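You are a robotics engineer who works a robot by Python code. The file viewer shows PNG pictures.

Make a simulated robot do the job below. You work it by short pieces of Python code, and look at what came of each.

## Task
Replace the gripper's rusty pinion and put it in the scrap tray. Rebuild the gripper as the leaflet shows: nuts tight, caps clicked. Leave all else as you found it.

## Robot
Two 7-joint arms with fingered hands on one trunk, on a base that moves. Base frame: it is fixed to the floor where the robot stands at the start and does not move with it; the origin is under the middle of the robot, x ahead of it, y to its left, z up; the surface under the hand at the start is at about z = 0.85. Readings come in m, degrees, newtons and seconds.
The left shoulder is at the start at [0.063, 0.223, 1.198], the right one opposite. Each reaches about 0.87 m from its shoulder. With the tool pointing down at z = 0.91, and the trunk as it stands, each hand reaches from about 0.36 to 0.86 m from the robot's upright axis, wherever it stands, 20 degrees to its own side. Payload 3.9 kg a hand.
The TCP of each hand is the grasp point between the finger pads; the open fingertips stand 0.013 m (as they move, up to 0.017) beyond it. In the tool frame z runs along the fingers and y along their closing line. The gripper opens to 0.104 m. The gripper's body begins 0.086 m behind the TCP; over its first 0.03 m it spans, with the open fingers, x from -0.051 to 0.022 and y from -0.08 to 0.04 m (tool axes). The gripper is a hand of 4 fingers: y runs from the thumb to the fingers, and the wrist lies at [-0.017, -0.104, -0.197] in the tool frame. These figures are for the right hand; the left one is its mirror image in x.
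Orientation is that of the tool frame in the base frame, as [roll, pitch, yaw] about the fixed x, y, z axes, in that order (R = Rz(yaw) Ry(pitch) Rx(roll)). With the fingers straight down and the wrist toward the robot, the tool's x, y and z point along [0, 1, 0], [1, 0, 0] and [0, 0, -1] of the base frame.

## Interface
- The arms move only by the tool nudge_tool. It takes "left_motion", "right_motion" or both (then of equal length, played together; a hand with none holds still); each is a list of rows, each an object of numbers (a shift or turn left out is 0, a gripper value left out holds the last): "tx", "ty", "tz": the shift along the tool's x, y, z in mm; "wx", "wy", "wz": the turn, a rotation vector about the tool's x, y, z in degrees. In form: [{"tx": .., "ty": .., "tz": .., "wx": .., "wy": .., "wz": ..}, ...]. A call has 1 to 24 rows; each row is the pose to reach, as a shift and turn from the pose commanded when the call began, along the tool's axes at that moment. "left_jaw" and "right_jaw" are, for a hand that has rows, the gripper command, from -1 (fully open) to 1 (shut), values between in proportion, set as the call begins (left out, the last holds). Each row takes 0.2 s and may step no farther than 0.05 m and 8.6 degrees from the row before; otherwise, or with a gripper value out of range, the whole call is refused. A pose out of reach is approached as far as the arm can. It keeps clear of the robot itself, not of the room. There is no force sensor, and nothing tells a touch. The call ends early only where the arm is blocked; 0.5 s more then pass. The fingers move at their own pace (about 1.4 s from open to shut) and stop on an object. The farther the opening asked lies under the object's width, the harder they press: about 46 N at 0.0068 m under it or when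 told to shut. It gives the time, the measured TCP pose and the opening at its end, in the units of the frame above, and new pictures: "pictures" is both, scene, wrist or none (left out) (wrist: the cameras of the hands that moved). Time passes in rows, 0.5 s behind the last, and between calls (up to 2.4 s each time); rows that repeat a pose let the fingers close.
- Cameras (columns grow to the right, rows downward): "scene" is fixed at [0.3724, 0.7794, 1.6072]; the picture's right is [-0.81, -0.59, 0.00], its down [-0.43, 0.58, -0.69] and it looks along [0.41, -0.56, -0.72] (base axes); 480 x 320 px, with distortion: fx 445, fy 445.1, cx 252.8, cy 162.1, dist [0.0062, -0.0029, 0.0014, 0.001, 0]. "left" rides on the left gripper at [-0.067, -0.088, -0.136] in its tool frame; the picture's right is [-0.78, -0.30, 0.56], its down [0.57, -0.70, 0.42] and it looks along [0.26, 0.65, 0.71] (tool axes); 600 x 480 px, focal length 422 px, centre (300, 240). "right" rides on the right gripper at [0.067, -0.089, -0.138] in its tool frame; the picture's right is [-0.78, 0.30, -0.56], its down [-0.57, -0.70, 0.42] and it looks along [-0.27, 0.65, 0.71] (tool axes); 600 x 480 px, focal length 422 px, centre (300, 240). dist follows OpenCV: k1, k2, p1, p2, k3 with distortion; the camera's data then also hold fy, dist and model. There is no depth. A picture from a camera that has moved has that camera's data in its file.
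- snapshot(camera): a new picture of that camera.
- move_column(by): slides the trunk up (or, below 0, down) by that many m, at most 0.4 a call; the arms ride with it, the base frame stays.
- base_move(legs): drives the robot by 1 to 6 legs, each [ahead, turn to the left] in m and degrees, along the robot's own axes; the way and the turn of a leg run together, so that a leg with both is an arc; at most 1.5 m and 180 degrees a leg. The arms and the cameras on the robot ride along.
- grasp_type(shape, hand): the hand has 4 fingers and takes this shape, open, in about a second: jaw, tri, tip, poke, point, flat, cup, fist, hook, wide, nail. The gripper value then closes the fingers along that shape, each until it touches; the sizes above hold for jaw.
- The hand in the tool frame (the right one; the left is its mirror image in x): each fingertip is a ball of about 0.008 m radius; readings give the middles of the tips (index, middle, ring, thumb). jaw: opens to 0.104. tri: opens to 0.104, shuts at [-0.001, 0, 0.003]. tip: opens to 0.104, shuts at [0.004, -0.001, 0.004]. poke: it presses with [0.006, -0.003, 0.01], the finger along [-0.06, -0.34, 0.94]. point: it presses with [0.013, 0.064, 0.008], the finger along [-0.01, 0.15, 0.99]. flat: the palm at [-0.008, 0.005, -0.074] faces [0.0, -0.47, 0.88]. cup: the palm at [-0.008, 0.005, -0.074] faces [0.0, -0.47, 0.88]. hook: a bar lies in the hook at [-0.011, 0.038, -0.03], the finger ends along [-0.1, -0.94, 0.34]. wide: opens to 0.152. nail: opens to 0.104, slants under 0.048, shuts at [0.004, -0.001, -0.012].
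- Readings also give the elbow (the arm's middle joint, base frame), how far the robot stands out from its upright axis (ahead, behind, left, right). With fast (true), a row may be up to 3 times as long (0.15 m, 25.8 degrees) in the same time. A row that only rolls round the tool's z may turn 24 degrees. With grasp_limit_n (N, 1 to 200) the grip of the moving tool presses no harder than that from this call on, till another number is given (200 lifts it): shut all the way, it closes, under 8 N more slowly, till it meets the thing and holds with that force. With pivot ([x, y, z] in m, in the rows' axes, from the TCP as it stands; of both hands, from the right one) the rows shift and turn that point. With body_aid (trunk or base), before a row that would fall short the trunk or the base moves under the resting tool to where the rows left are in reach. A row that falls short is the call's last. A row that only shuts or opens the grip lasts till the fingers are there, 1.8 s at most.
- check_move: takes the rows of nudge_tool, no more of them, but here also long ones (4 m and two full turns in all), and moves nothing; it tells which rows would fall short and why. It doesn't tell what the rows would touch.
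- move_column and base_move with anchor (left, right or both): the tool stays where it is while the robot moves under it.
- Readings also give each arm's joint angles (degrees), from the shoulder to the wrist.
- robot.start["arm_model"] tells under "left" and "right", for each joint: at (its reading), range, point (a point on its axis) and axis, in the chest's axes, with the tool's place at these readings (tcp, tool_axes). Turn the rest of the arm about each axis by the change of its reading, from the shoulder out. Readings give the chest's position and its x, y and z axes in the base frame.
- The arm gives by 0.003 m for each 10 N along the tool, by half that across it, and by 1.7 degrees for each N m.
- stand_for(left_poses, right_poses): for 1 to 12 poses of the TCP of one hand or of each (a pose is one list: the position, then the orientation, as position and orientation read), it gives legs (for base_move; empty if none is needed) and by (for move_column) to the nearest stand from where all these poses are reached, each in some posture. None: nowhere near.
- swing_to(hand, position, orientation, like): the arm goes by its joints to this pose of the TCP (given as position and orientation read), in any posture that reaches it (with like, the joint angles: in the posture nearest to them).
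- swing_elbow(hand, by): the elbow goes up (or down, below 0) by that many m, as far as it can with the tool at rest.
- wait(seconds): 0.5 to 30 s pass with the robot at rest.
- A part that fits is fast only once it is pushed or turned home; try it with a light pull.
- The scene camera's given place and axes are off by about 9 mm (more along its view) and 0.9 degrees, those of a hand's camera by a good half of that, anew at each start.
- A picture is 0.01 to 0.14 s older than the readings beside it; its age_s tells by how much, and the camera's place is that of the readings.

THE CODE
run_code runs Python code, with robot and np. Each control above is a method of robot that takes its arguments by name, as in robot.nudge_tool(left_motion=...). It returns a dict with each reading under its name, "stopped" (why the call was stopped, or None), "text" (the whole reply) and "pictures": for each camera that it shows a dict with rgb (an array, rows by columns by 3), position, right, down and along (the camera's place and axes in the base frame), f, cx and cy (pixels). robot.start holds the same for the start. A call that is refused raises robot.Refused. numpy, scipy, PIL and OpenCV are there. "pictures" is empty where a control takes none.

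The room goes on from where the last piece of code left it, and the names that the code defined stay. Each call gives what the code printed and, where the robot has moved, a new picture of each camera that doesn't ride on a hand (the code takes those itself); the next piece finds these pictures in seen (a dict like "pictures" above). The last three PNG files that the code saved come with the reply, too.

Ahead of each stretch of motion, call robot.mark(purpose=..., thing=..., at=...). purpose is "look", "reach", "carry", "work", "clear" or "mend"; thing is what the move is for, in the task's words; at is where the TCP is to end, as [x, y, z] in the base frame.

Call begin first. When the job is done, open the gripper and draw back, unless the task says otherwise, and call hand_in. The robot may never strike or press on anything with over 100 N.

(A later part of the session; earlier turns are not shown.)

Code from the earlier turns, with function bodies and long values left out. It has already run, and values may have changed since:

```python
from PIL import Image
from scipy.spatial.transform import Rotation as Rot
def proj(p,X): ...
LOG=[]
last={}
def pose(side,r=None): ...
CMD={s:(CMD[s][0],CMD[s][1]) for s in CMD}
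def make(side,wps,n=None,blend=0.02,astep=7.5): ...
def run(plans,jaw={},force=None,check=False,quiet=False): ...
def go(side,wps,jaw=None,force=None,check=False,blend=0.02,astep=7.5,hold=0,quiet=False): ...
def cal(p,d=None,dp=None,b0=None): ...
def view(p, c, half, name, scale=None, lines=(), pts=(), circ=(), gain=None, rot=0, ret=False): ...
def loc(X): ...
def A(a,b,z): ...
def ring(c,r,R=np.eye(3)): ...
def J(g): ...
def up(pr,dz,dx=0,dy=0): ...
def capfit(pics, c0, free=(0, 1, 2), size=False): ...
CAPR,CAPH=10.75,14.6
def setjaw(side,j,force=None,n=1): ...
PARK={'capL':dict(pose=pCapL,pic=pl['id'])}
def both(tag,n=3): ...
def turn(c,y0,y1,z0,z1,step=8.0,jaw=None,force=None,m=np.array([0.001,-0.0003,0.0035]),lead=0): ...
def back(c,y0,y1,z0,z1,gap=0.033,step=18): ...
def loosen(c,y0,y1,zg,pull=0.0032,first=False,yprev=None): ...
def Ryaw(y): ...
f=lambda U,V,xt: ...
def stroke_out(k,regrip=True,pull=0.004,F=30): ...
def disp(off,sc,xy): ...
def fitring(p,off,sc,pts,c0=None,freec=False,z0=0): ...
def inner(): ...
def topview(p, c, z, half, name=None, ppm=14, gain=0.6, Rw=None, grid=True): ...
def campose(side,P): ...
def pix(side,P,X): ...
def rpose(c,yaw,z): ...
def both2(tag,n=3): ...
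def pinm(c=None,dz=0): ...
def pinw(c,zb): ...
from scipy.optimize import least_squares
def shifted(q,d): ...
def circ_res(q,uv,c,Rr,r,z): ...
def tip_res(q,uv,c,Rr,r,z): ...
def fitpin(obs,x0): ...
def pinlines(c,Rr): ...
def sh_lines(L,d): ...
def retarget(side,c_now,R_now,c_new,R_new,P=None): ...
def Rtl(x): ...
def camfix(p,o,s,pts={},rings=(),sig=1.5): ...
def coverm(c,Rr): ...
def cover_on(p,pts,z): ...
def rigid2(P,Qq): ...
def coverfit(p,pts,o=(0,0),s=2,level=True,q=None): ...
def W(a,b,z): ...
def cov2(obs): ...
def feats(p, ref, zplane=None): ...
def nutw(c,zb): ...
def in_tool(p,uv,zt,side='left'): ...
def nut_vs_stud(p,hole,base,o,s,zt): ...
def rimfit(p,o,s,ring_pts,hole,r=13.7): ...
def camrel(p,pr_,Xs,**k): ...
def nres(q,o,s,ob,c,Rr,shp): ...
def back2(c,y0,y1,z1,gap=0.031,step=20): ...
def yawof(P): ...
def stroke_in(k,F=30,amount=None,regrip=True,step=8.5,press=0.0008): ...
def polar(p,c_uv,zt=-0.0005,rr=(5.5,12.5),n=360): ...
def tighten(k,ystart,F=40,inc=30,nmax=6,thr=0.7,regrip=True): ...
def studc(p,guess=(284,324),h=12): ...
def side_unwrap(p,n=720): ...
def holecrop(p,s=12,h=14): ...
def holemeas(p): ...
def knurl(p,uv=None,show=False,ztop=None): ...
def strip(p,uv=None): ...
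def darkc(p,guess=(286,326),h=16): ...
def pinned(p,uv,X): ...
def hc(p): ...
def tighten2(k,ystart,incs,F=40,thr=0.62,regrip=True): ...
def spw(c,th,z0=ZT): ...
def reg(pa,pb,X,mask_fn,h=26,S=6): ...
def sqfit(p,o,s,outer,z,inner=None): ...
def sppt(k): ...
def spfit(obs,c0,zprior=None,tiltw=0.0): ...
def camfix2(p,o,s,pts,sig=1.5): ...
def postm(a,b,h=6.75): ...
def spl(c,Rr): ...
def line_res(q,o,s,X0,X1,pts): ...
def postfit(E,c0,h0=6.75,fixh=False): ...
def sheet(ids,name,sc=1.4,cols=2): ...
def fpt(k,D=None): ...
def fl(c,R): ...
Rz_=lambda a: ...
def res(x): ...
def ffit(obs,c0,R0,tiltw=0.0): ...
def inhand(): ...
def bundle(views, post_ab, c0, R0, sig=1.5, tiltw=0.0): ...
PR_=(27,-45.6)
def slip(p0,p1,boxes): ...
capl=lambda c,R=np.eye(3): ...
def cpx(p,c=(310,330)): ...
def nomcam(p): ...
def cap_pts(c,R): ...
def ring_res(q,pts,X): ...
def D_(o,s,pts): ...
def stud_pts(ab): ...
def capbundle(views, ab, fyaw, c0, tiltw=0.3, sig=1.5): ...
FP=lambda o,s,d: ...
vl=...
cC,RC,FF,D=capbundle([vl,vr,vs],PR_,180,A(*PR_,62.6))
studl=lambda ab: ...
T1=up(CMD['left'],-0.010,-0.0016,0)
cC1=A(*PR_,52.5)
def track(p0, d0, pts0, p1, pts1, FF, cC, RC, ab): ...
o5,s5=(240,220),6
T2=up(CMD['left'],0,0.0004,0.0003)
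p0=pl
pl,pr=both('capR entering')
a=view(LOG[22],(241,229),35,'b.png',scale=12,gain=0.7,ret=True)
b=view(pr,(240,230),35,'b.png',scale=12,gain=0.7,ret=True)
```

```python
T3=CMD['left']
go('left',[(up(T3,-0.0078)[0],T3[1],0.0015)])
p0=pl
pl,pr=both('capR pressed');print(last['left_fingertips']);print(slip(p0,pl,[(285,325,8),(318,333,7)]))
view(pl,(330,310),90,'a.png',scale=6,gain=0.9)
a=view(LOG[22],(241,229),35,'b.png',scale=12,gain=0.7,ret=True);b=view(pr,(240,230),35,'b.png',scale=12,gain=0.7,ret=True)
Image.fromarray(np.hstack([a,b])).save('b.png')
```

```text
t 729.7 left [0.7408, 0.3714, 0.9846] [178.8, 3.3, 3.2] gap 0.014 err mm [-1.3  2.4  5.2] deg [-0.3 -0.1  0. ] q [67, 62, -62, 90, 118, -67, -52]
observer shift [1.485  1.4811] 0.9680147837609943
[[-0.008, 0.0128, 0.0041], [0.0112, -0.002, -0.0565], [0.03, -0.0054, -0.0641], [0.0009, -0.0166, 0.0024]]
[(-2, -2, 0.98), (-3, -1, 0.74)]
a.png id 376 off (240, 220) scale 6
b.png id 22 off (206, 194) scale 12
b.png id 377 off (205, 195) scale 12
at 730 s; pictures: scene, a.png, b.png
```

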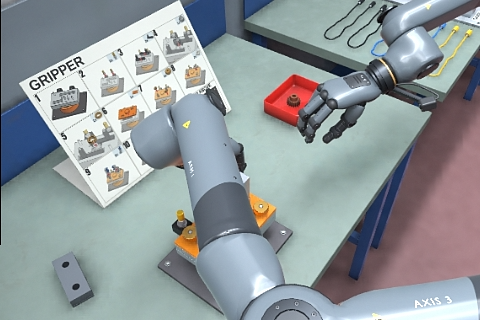

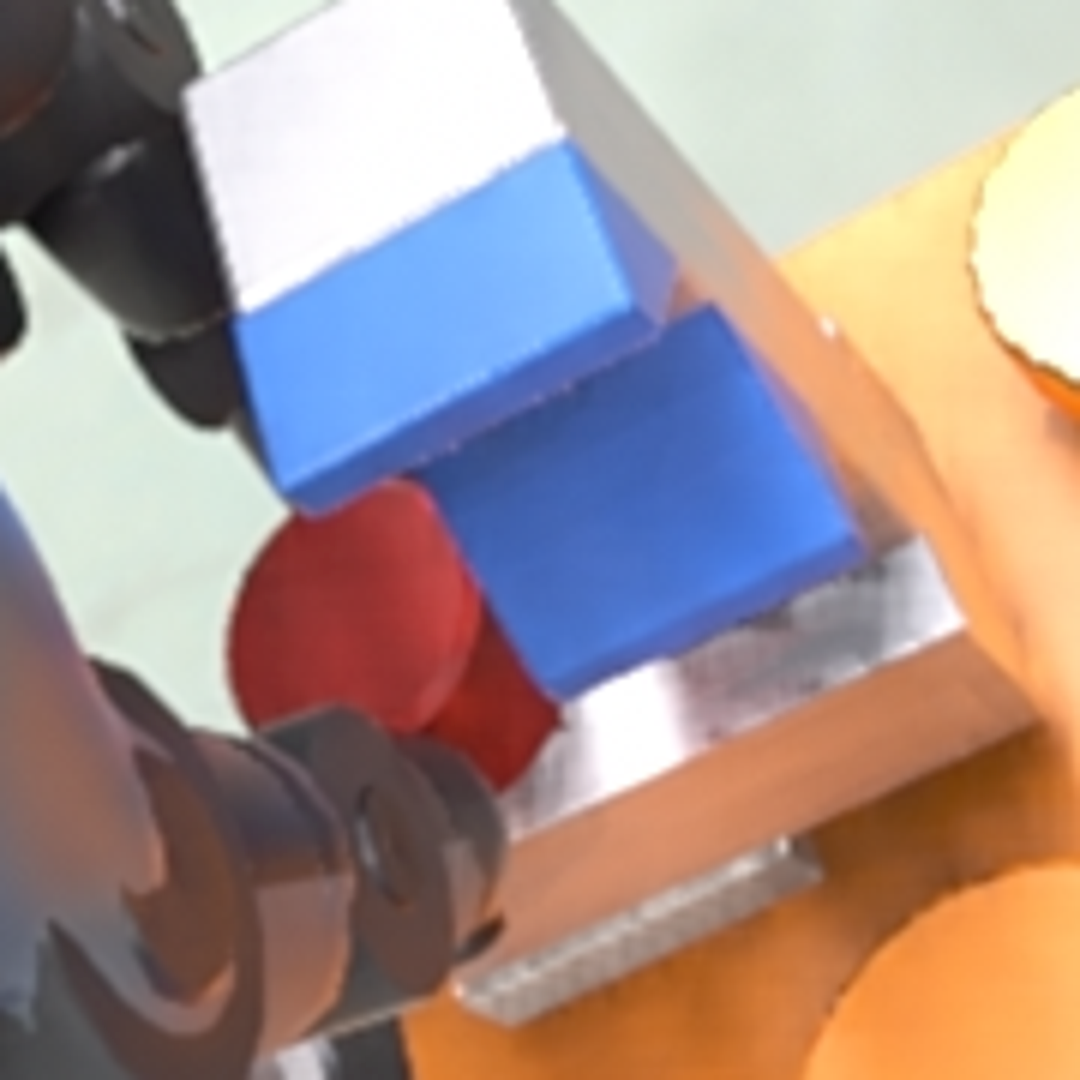

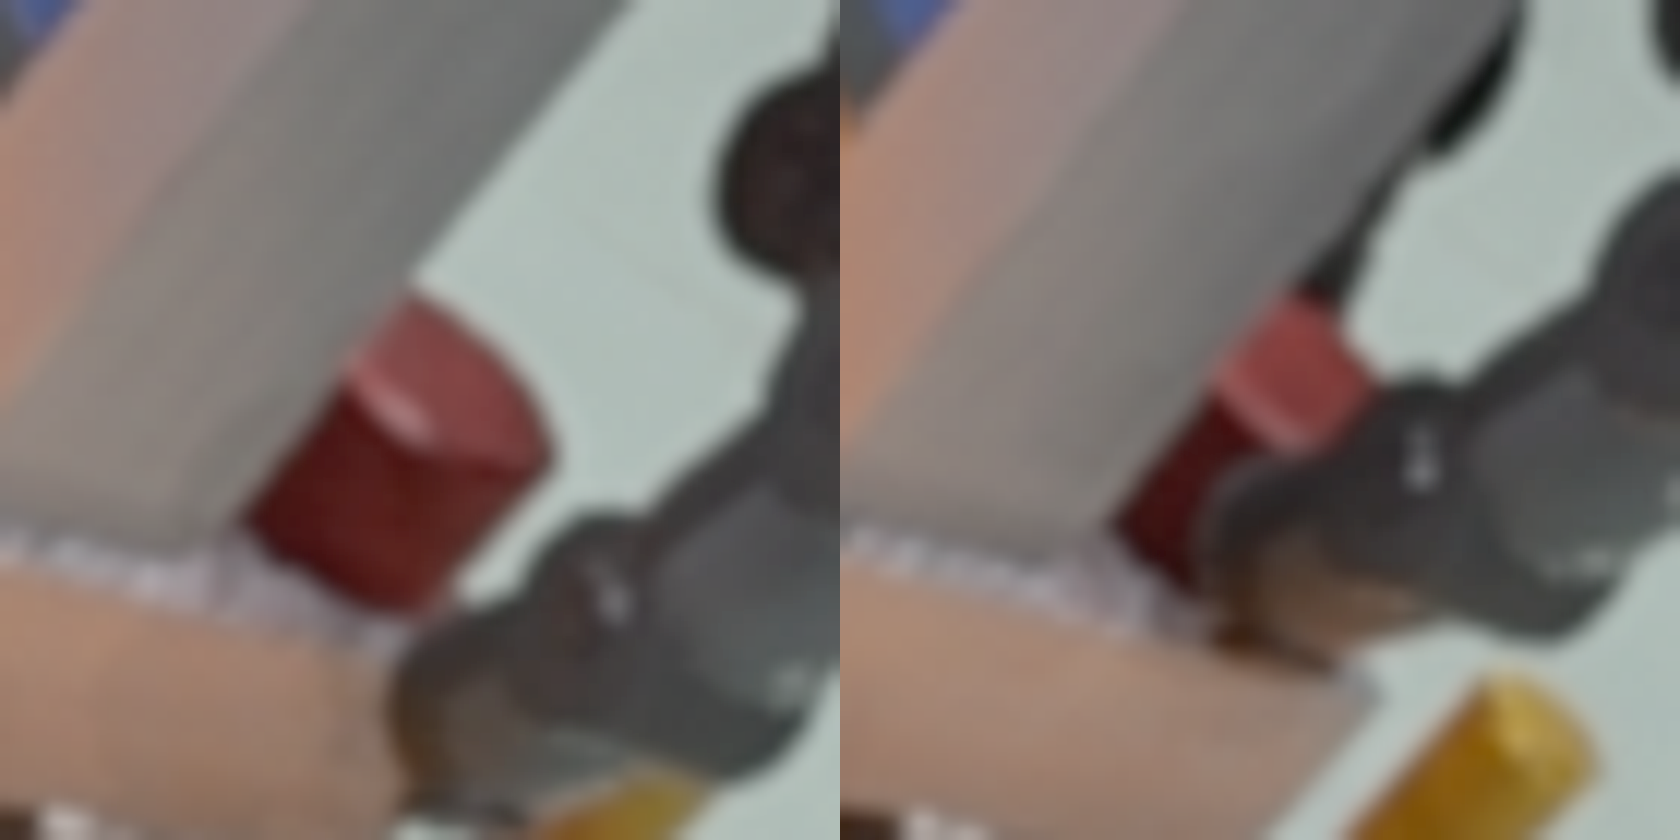

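```python
T4=up(CMD['left'],0.0048)
go('left',[(T4[0],T4[1],0.003)])
pa,pra=both('capR relaxed')
run({'left':[T4,up(T4,0.001),up(T4,0.002),up(T4,0.003),up(T4,0.004)]},{'left':1},2)
pl,pr=both('capR pull test');print(last['left_fingertips']);print(slip(pa,pl,[(283,323,8),(395,315,10)]))
Image.fromarray(np.hstack([view(p,(325,320),70,'a.png',scale=6,gain=0.9,ret=True) for p in (pa,pl)])).save('a.png')
Image.fromarray(np.hstack([view(p,(240,230),30,'a.png',scale=10,gain=0.7,ret=True) for p in (LOG[22],pra,pr)])).save('b.png')
```

```text
t 730.3 left [0.7405, 0.3711, 0.9851] [178.9, 3.5, 3.1] gap 0.014 err mm [-1.6  2.1  0.9] deg [-0.2  0.1 -0.1] q [67, 62, -62, 90, 118, -67, -52]
observer shift [1.4015 1.5895] 0.9662734699899208
t 731.8 left [0.7404, 0.3696, 0.9872] [178.9, 3.5, 3.1] gap 0.0167 err mm [-1.7  0.6 -1. ] deg [-0.2  0.1 -0.1] q [67, 62, -62, 90, 118, -67, -52]
observer shift [0.4879 1.0542] 0.969175194389616
[[-0.0079, 0.0134, 0.005], [0.0106, -0.0032, -0.0525], [0.0293, -0.006, -0.0606], [0.0004, -0.0207, 0.0029]]
[(4, 1, 0.97), (3, 1, 0.76)]
a.png id 378 off (255, 250) scale 6
a.png id 380 off (255, 250) scale 6
a.png id 22 off (210, 200) scale 10
a.png id 379 off (210, 200) scale 10
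a.png id 381 off (210, 200) scale 10
at 732 s; pictures: scene, a.png, b.png
```

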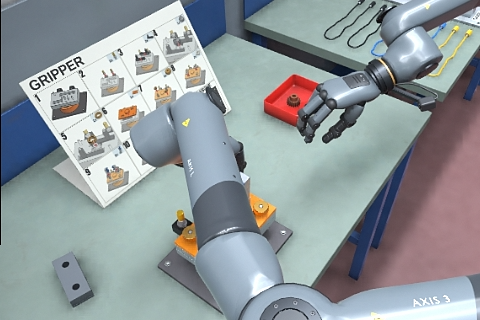

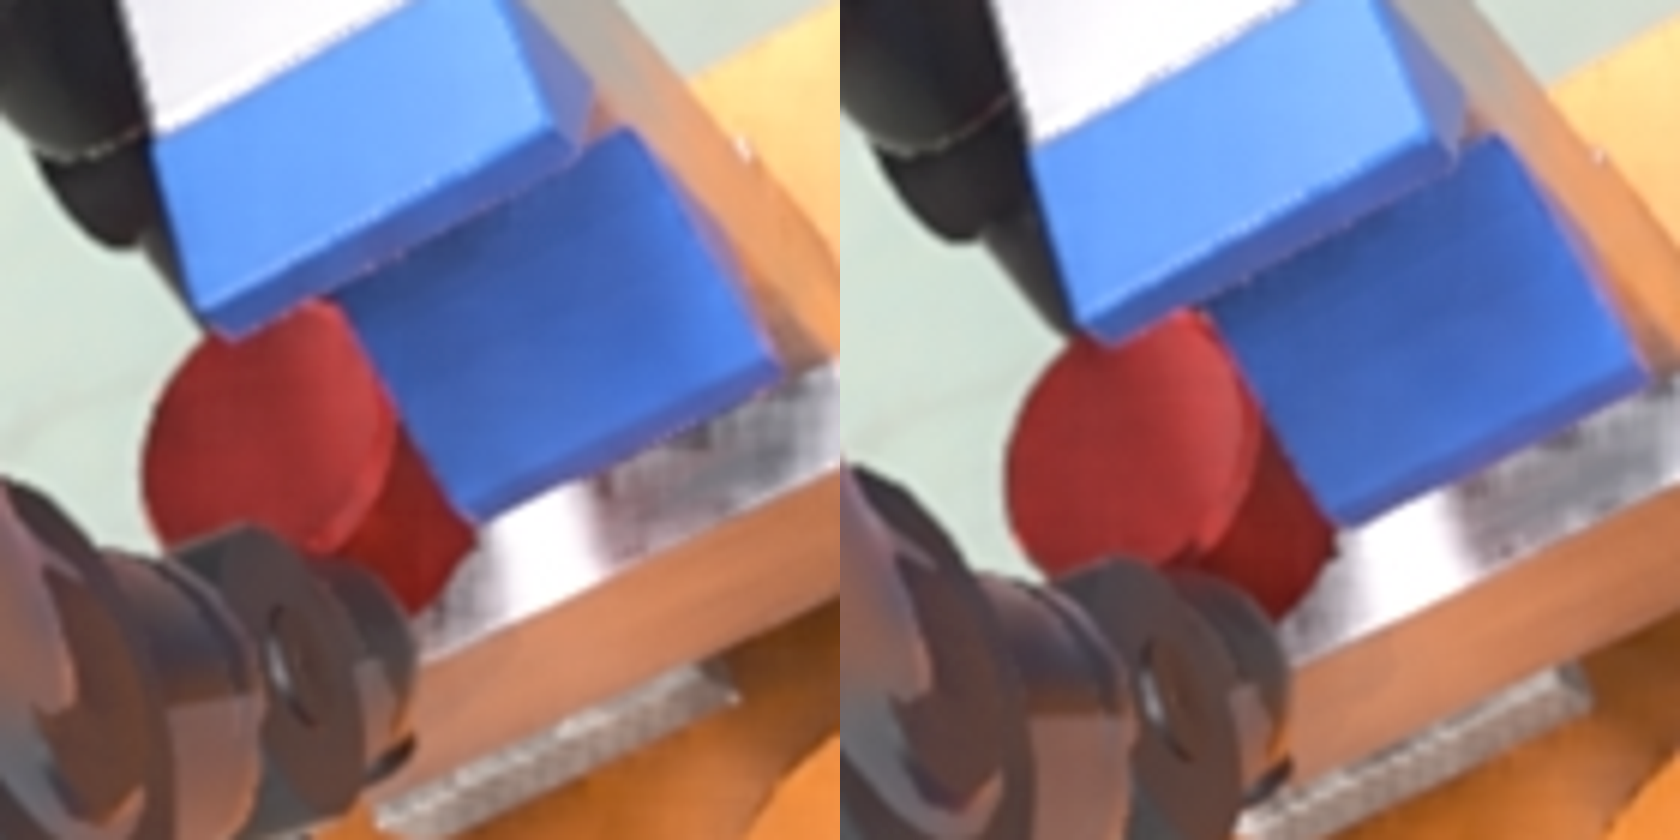

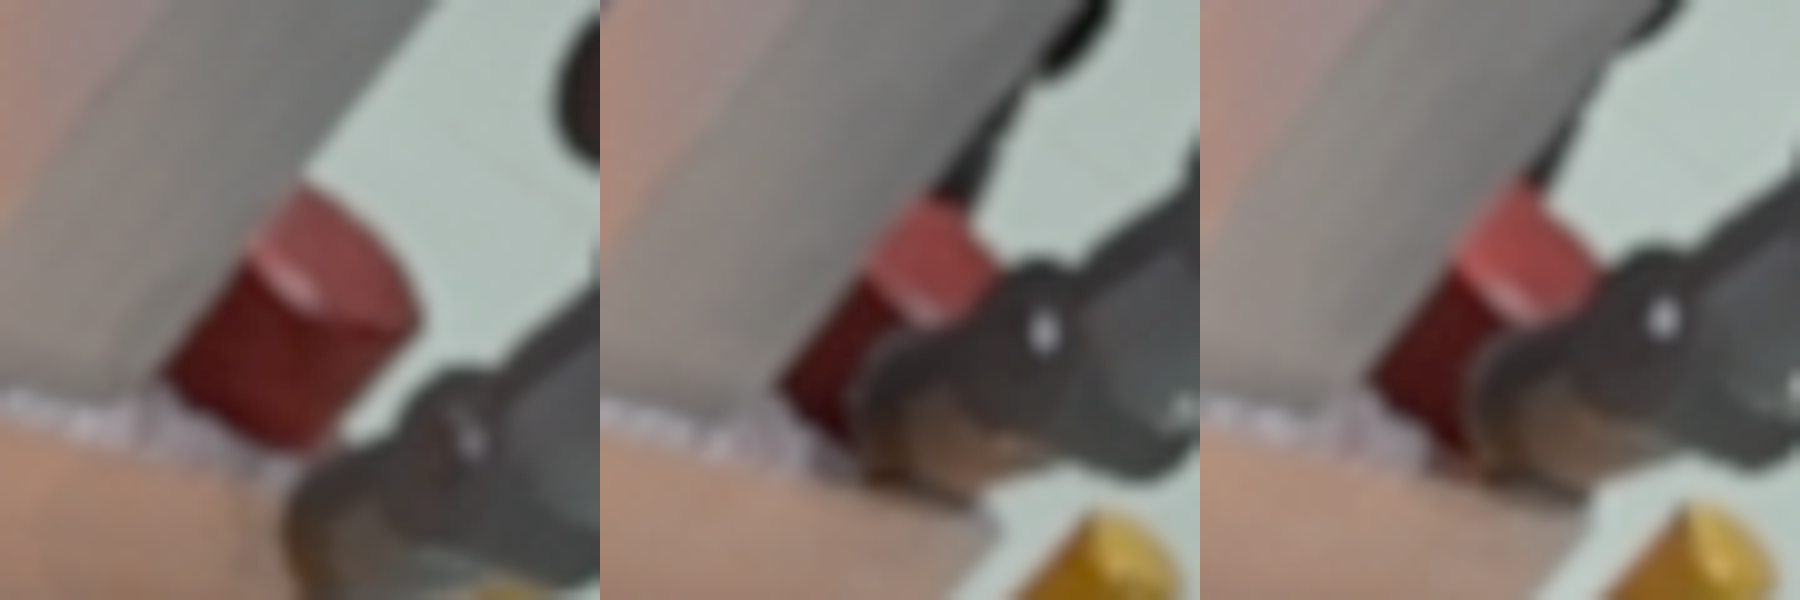

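```python
T5=CMD['left']
run({'left':[up(T5,0.0012),up(T5,0.0024)]})
pb,prb=both('capR pull test2');print(last['left_fingertips']);print(slip(pa,pb,[(283,323,8),(395,315,10)]))
Image.fromarray(np.hstack([view(p,(325,320),70,'a.png',scale=6,gain=0.9,ret=True) for p in (pl,pb)])).save('a.png')
Image.fromarray(np.hstack([view(p,(240,230),30,'a.png',scale=10,gain=0.7,ret=True) for p in (LOG[22],pr,prb)])).save('b.png')
```

```text
t 732.5 left [0.7418, 0.3702, 0.9889] [178.9, 3.5, 3.1] gap 0.0157 err mm [-0.3  1.2 -1.7] deg [-0.2  0.1 -0.1] q [67, 62, -61, 90, 118, -68, -52]
observer shift [0.5563 1.1601] 0.9680880993964943
[[-0.0079, 0.0134, 0.005], [0.01, -0.0027, -0.0511], [0.0304, -0.0067, -0.0574], [0.0004, -0.0207, 0.0029]]
[(7, 3, 0.99), (6, 3, 0.69)]
a.png id 380 off (255, 250) scale 6
a.png id 382 off (255, 250) scale 6
a.png id 22 off (210, 200) scale 10
a.png id 381 off (210, 200) scale 10
a.png id 383 off (210, 200) scale 10
at 733 s; pictures: scene, a.png, b.png
```

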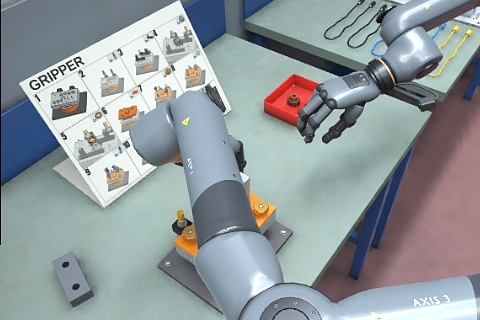

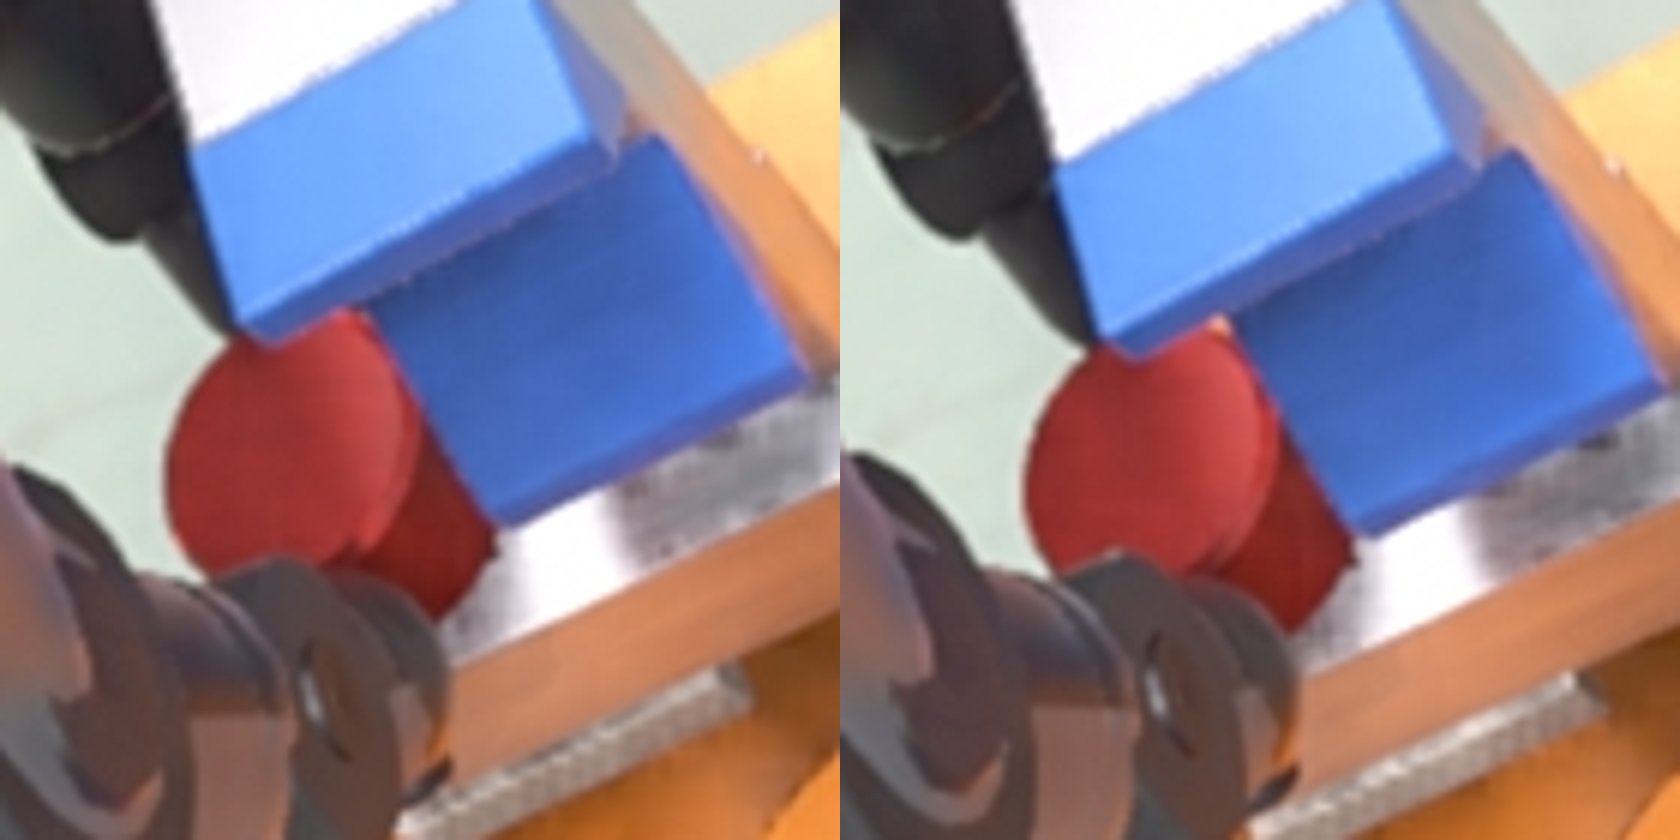

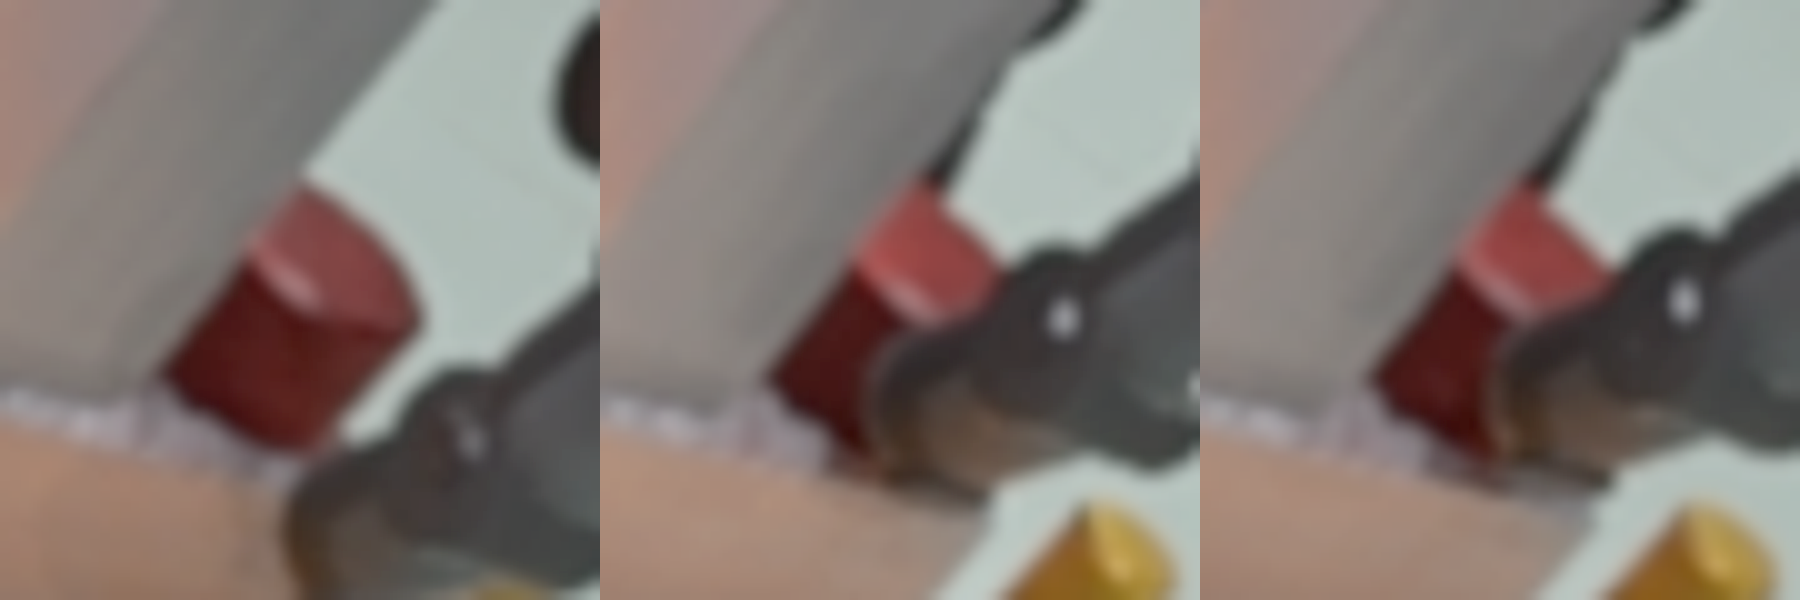

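```python
P=CMD['left'];gC=PARK['capL']['pose'];gC=(gC[0].copy(),gC[1])
print(capfit([LOG[19]],np.array([0.700,0.648,0.8651]),free=(0,1)),capfit([LOG[364]],np.array([0.700,0.648,0.8651]),free=(0,1)))
wps=[(up(P,0.014,0.002)[0],P[1],0.008,0.006),(up(P,0.038,0.015,0.006)[0],P[1],0.02,0.012),([0.762,0.54,1.03],P[1],0.04,0.03),(up(gC,0.06,0.003)[0],gC[1],0.03,0.02),(up(gC,0.018)[0],gC[1],0.02,0.008),(gC[0],gC[1],0.008)]
ps=make('left',wps,None,0.02,7.5);print(len(ps))
r=run({'left':ps[:24]},check=True)
assert 'every row is in reach' in r['text'] and len(ps)<=24
robot.mark(purpose='clear',thing='cap',at=up(P,0.038,0.015,0.006)[0].tolist())
run({'left':[up(P,-0.001)]},{'left':J(0.038)},25)
p1,CAPRON=both('capR released2')
robot.mark(purpose='reach',thing='cap',at=gC[0].tolist())
go('left',wps)
pl,pr=both('capL open2')
print(cpx(LOG[19]),cpx(pl))
Image.fromarray(np.hstack([view(p,(310,330),60,'a.png',scale=5,ret=True) for p in (LOG[17],LOG[19],pl)])).save('a.png')
Image.fromarray(np.hstack([view(p,(235,225),45,'a.png',scale=9,gain=0.8,ret=True) for p in (LOG[20],pr)])).save('b.png')
```

```text
cap top [0.7013 0.6479 0.8651] loc [-12.1 230.7 -75.6] r,h [10.75 14.6 ] med res 0.25 151
cap top [0.6989 0.6493 0.8651] loc [-14.6 232.1 -75.6] r,h [10.75 14.6 ] med res 0.47 392
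[0.7013 0.6479 0.8651] [0.6989 0.6493 0.8651]
18
[18] every row is in reach
left fingertips at the last pose, as now bent (base frame): [[0.699, 0.635, 0.859], [0.673, 0.657, 0.911], [0.682, 0.664, 0.928], [0.699, 0.67, 0.861]]
t 733.2 left [0.7428, 0.3692, 0.9912] [179.0, 3.4, 3.3] gap 0.0182 err mm [0.7 0.2 1.6] deg [-0.1  0.   0.1] q [67, 62, -61, 90, 118, -68, -52]
t 737.8 left [0.7007, 0.6505, 0.8673] [168.5, -40.7, 15.0] gap 0.0356 err mm [0.  1.3 1.5] deg [-0.2 -0.  -0. ] q [10, 86, -30, 89, 154, -38, -135]
observer shift [0.7311 1.2359] 0.9721467670594223
[291 306  42  47] [292 301  44  47]
a.png id 17 off (250, 270) scale 5
a.png id 19 off (250, 270) scale 5
a.png id 386 off (250, 270) scale 5
a.png id 20 off (190, 180) scale 9
a.png id 387 off (190, 180) scale 9
at 738 s; pictures: scene, a.png, b.png
```

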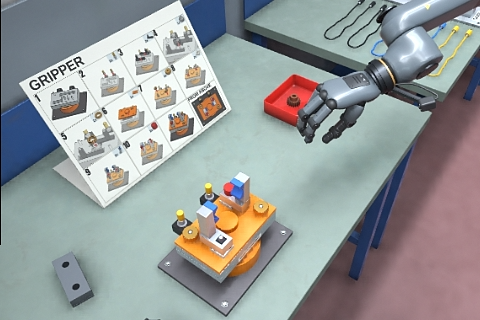

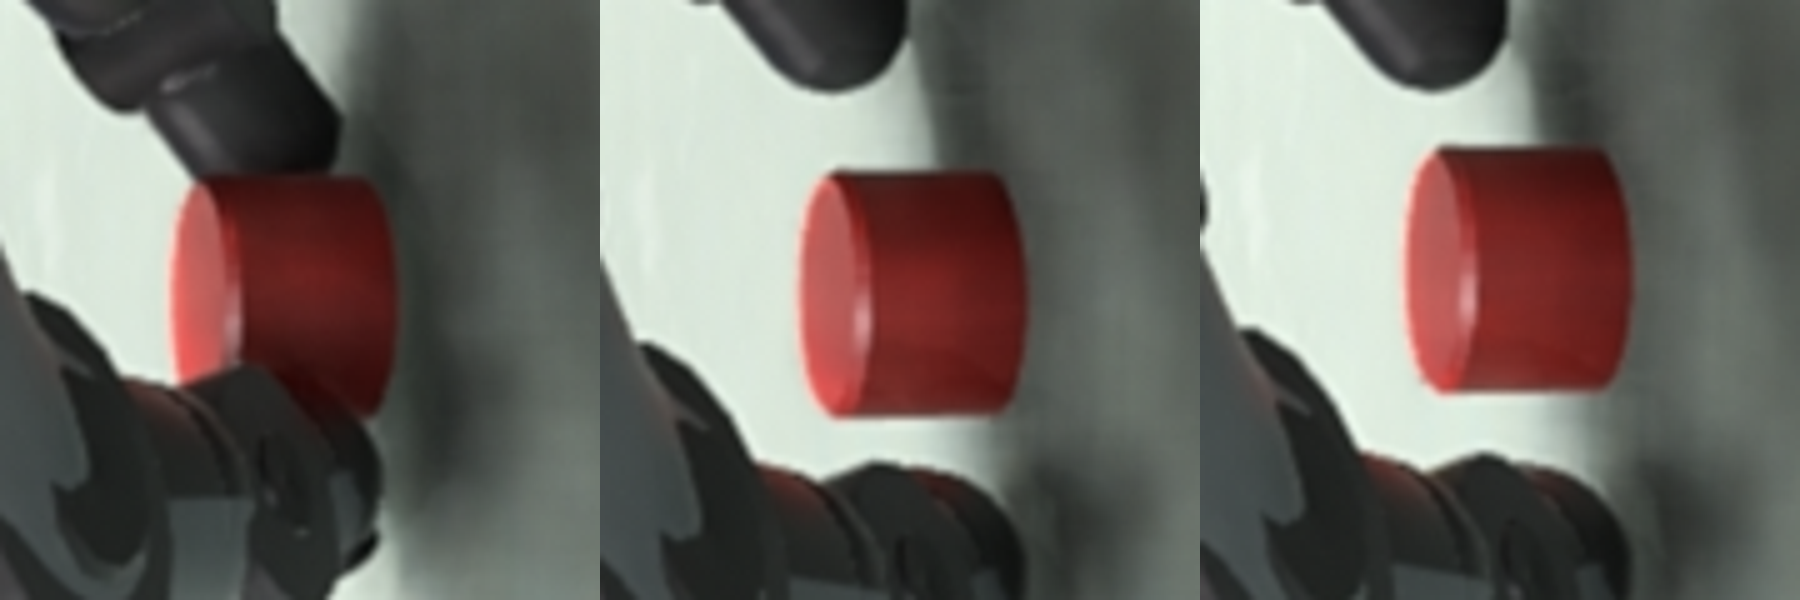

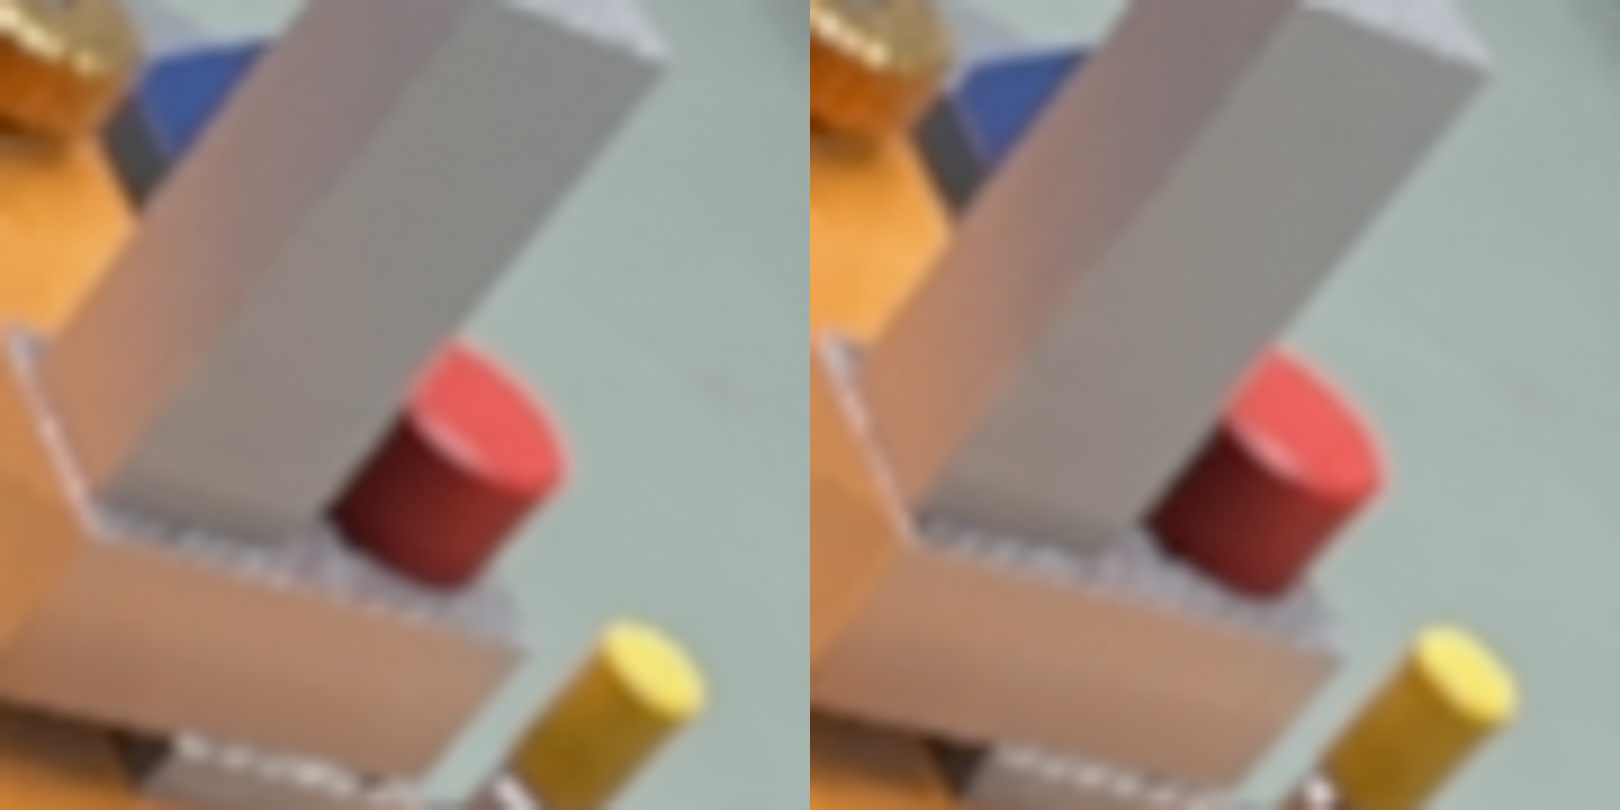

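```python
gC=up(gC,-0.0015,-0.0014,-0.0013)
go('left',[(gC[0],gC[1],0.004)])
p1,pr1=both('capL open3')
print(cpx(LOG[17]),cpx(LOG[19]),cpx(p1))
if abs(cpx(LOG[19])[1]-cpx(p1)[1])<=3:
    setjaw('left',1,25,n=2)
p2,pr2=both('capL closed2')
Image.fromarray(np.hstack([view(p,(310,330),60,'a.png',scale=5,ret=True) for p in (LOG[17],p1,p2)])).save('a.png')
Image.fromarray(np.hstack([view(p,(85,135),30,'a.png',scale=10,gain=0.7,ret=True) for p in (LOG[18],pr1,pr2)])).save('b.png')
```

```text
t 738.5 left [0.6987, 0.6481, 0.8665] [168.7, -40.7, 14.9] gap 0.0358 err mm [-0.6  0.2  2.2] deg [-0.  0. -0.] q [8, 85, -28, 90, 152, -38, -134]
[285 309  37  37] [291 306  42  47] [289 305  42  47]
t 739.8 left [0.6985, 0.6478, 0.8662] [168.4, -40.6, 15.1] gap 0.0133 err mm [-0.8 -0.1  1.9] deg [-0.3  0.1 -0. ] q [8, 85, -28, 90, 152, -39, -134]
  tips [-0.0073, 0.0108, 0.0041] [0.0051, -0.0169, 0.0011]
a.png id 17 off (250, 270) scale 5
a.png id 388 off (250, 270) scale 5
a.png id 390 off (250, 270) scale 5
a.png id 18 off (55, 105) scale 10
a.png id 389 off (55, 105) scale 10
a.png id 391 off (55, 105) scale 10
at 740 s; pictures: scene, a.png, b.png
```

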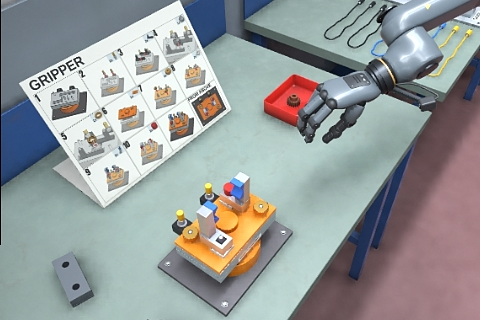

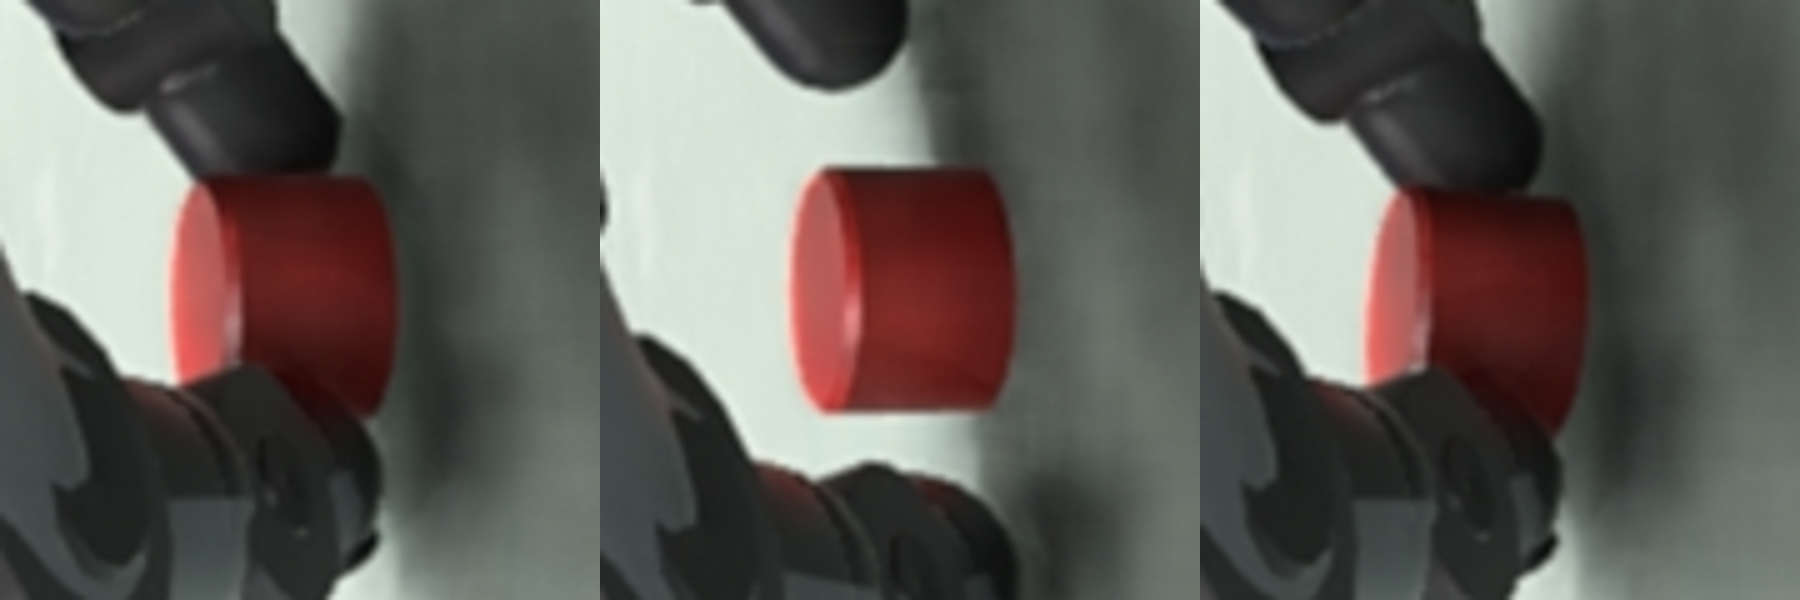

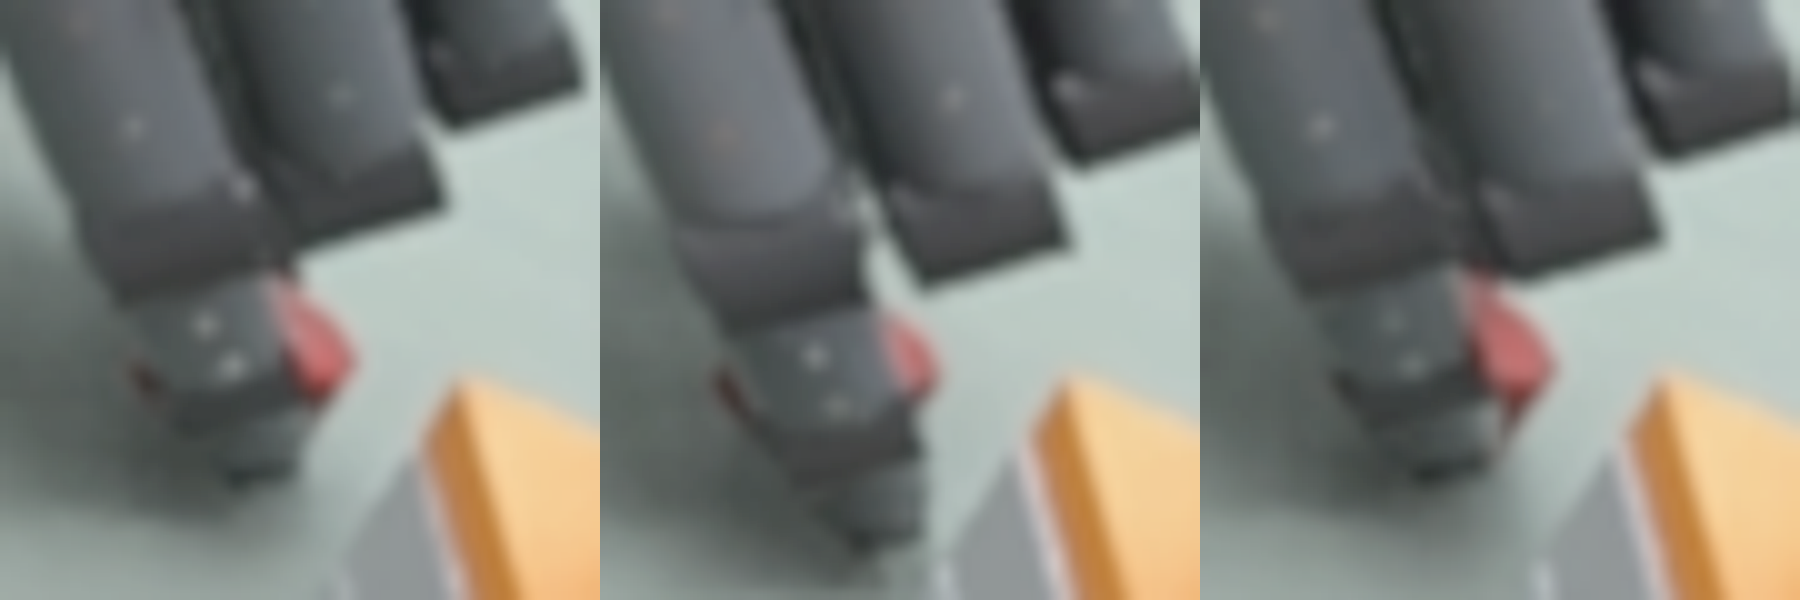

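```python
robot.mark(purpose='carry',thing='cap',at=up(gC,0.03)[0].tolist())
go('left',[(up(gC,0.008)[0],gC[1],0.004),(up(gC,0.035)[0],gC[1],0.009)],blend=0.002)
pl,pr=both('capL lifted2');print(last['left_fingertips'])
view(pl,(310,330),40,'a.png',scale=12,gain=0.8)
view(pr,pose('left')[0],30,'b.png',scale=14,gain=0.8)
```

```text
t 741.4 left [0.6989, 0.6486, 0.9008] [168.5, -40.6, 15.1] gap 0.0103 err mm [-0.4  0.7  1.5] deg [-0.2  0.1  0.1] q [0, 86, -16, 94, 146, -40, -126]
[[-0.0075, 0.0113, 0.0043], [0.011, -0.0024, -0.0564], [0.0298, -0.0051, -0.0645], [0.0009, -0.0193, 0.0025]]
a.png id 392 off (270, 290) scale 12
b.png id 393 off (66, 85) scale 14
at 741 s; pictures: scene, a.png, b.png
```

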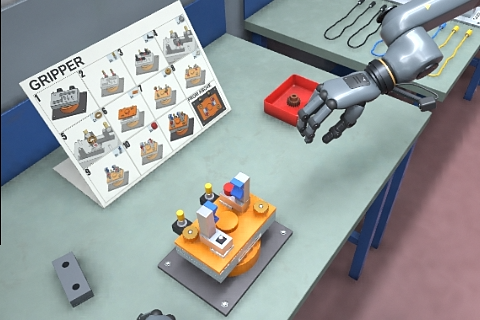

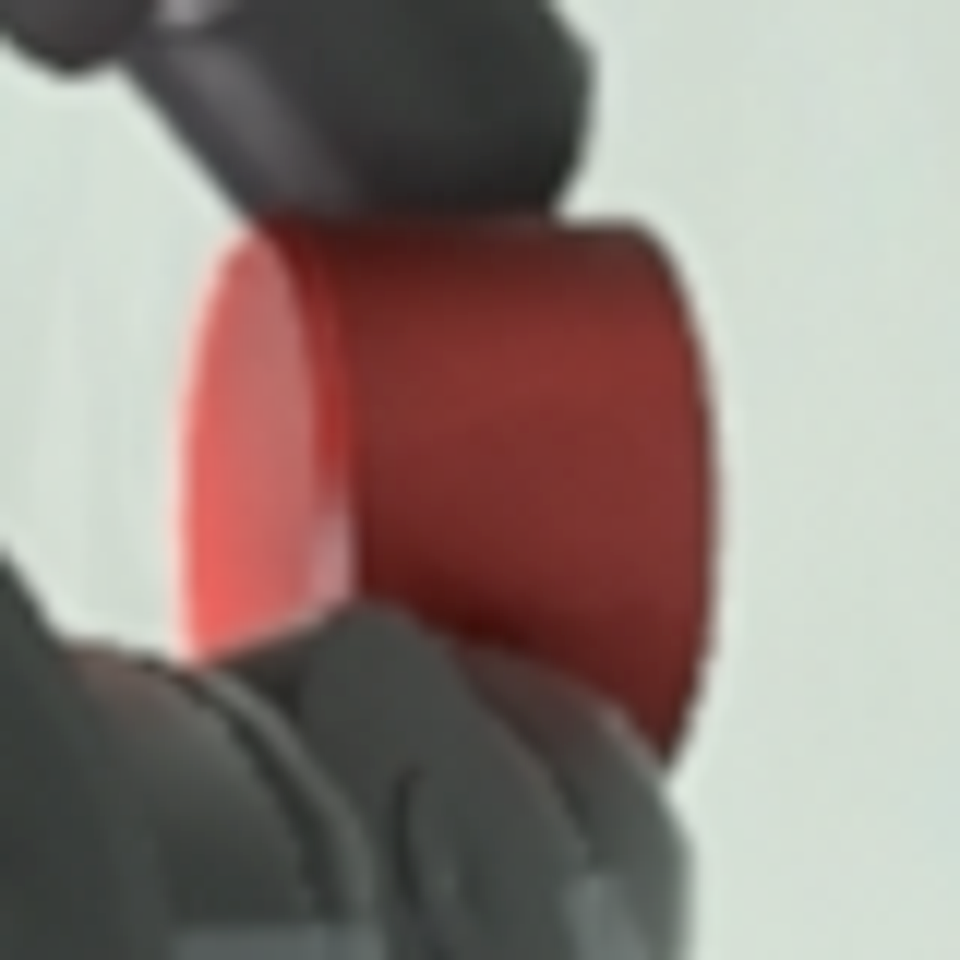

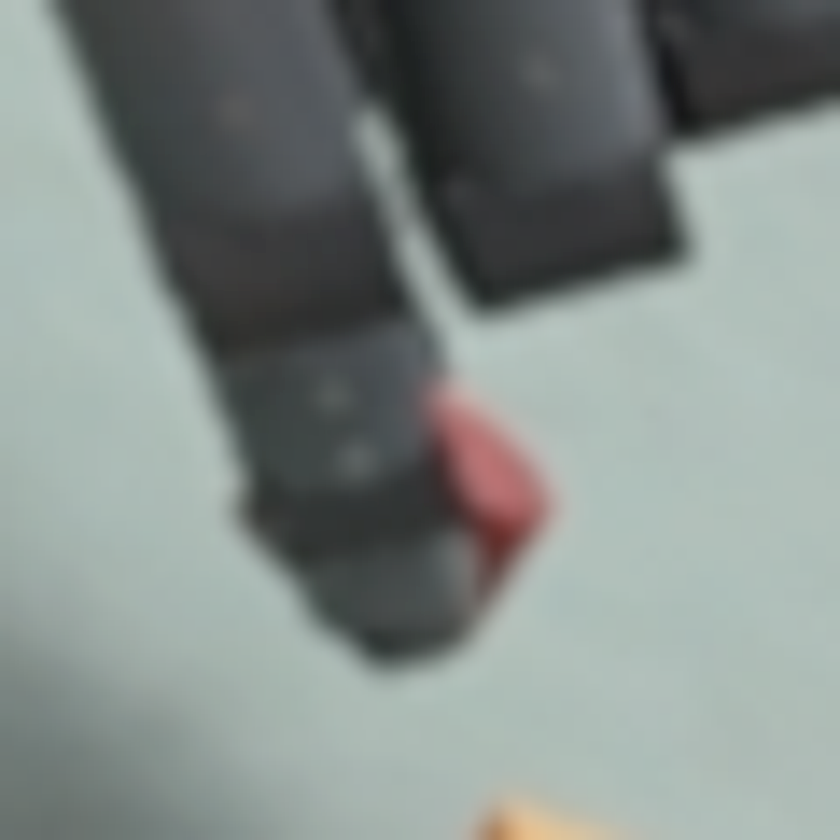

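```python
def capfit5(views,c0,tiltw=0.05,prior=0.1):
    def un(x): return c0+x[:3]/1000,Rot.from_rotvec([x[3],x[4],0],degrees=True).as_matrix()
    def res(x):
        c,Rc=un(x);r=[]
        for v in views:
            q=v['q']
            if 'sil' in v: r+=ring_res(q,v['sil'],cap_pts(c,Rc))
            if 'rim' in v: r+=ring_res(q,v['rim'],c+ring(np.array([0,0,-0.001]),CAPR)@Rc.T)
        return r+list(x[3:]*tiltw)+list(x[:3]*prior)
    s_=least_squares(res,np.zeros(5),loss='soft_l1');c,Rc=un(s_.x);print('cap',c,'lean',np.degrees(Rc[:2,2]).round(2),'rms',np.sqrt(np.mean(s_.fun**2)).round(2));return c,Rc
o1,s1=(270,290),12
vl=dict(q=cal(nomcam(pl)),sil=D_(o1,s1,[(178,500),(183,400),(200,310),(228,245),(255,215),(330,215),(560,220),(640,222),(675,270),(703,370),(720,500),(715,630),(690,735),(668,778),(180,620),(190,665)]),rim=D_(o1,s1,[(355,560),(355,450),(345,340),(322,255)]))
vr=dict(q=cal(pr),sil=D_((66,85),14,[(445,378),(510,435),(557,505),(520,565),(480,615),(232,510)]))
x,Rr=pose('left')
cC,RC=capfit5([vl],x+Rr@[-0.003,-0.002,0.003]+[0,0,0.0045]);print(Rr.T@(cC-x)*1e3)
cC2,RC2=capfit5([vl,vr],cC);print(Rr.T@(cC2-x)*1e3)
# calibration of the lean on the level cap
o2,s2=(250,270),5
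p=LOG[388];x_,R_=p['poses']['left']
capfit5([dict(q=cal(nomcam(p)),sil=D_(o2,s2,[(189,290),(192,230),(205,185),(228,167),(300,167),(385,167),(403,200),(416,290),(408,370),(385,411),(300,413),(228,413),(205,395),(192,350)]),rim=D_(o2,s2,[(264,290),(260,220),(259,365)]))],np.array([0.700,0.648,0.8651]))
view(pl,(310,330),40,'a.png',scale=12,gain=0.8,lines=sh_lines(capl(cC,RC),(nomcam(pl)['position']-pl['position'])*1e3))
for i in (9,11,13,15): x_,R_=LOG[i]['poses']['left'];print(i,loc(x_),Rot.from_matrix(R_).as_euler('xyz',degrees=True))
print([ (j['range']) for j in robot.start['arm_model']['left']['joints']] if 'joints' in robot.start['arm_model']['left'] else robot.start['arm_model']['left'])
```

```text
cap [0.7011 0.65   0.901 ] lean [-1.51  0.04] rms 0.18
[ 1.9985 -1.1057  1.2507]
cap [0.7012 0.65   0.9009] lean [-1.35  0.25] rms 0.3
[ 2.0567 -1.0085  1.4296]
cap [0.6984 0.6486 0.8657] lean [-1.38  0.  ] rms 0.21
a.png id 392 off (270, 290) scale 12
9 [-75.1  51.4 103.5] [180.  -34.9   0.1]
11 [-26.5  44.9  45.3] [169.1 -40.5  14.7]
13 [-26.3  45.   45.1] [168.9 -40.6  14.8]
15 [-26.7  44.1  62.2] [168.9 -40.7  14.8]
{'at': [-19.0, 38.51, 52.91, 139.36, 66.66, -101.46, 0.81], 'range': [[-66.0, 170.0], [-23.0, 147.0], [-147.0, 147.0], [2.0, 144.0], [-164.0, 164.0], [-115.0, 115.0], [-172.0, 172.0]], 'point': [[0.0698, 0.1533, 0.0001], [0.0631, 0.2225, 0.0012], [0.0368, 0.2753, -0.0625], [-0.0047, 0.4187, -0.2023], [0.0767, 0.4445, -0.1282], [0.231, 0.5029, 0.0458], [0.2642, 0.5029, 0.0019]], 'axis': [[0.0, -0.9553, -0.2957], [0.9455, 0.0963, -0.311], [0.3033, -0.6078, 0.7339], [0.6829, -0.3986, -0.6122], [-0.663, 0.0139, -0.7485], [-0.0112, -0.9999, -0.0086], [-0.6019, -0.0001, 0.7985]], 'slides': [False, False, False, False, False, False, False], 'tcp': [0.3355, 0.4861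, -0.1507], 'tool_axes': [[-0.0001, 1.0, 0.0001], [1.0, 0.0001, 0.0002], [0.0002, 0.0001, -1.0]]}
at 741 s; pictures: a.png
```

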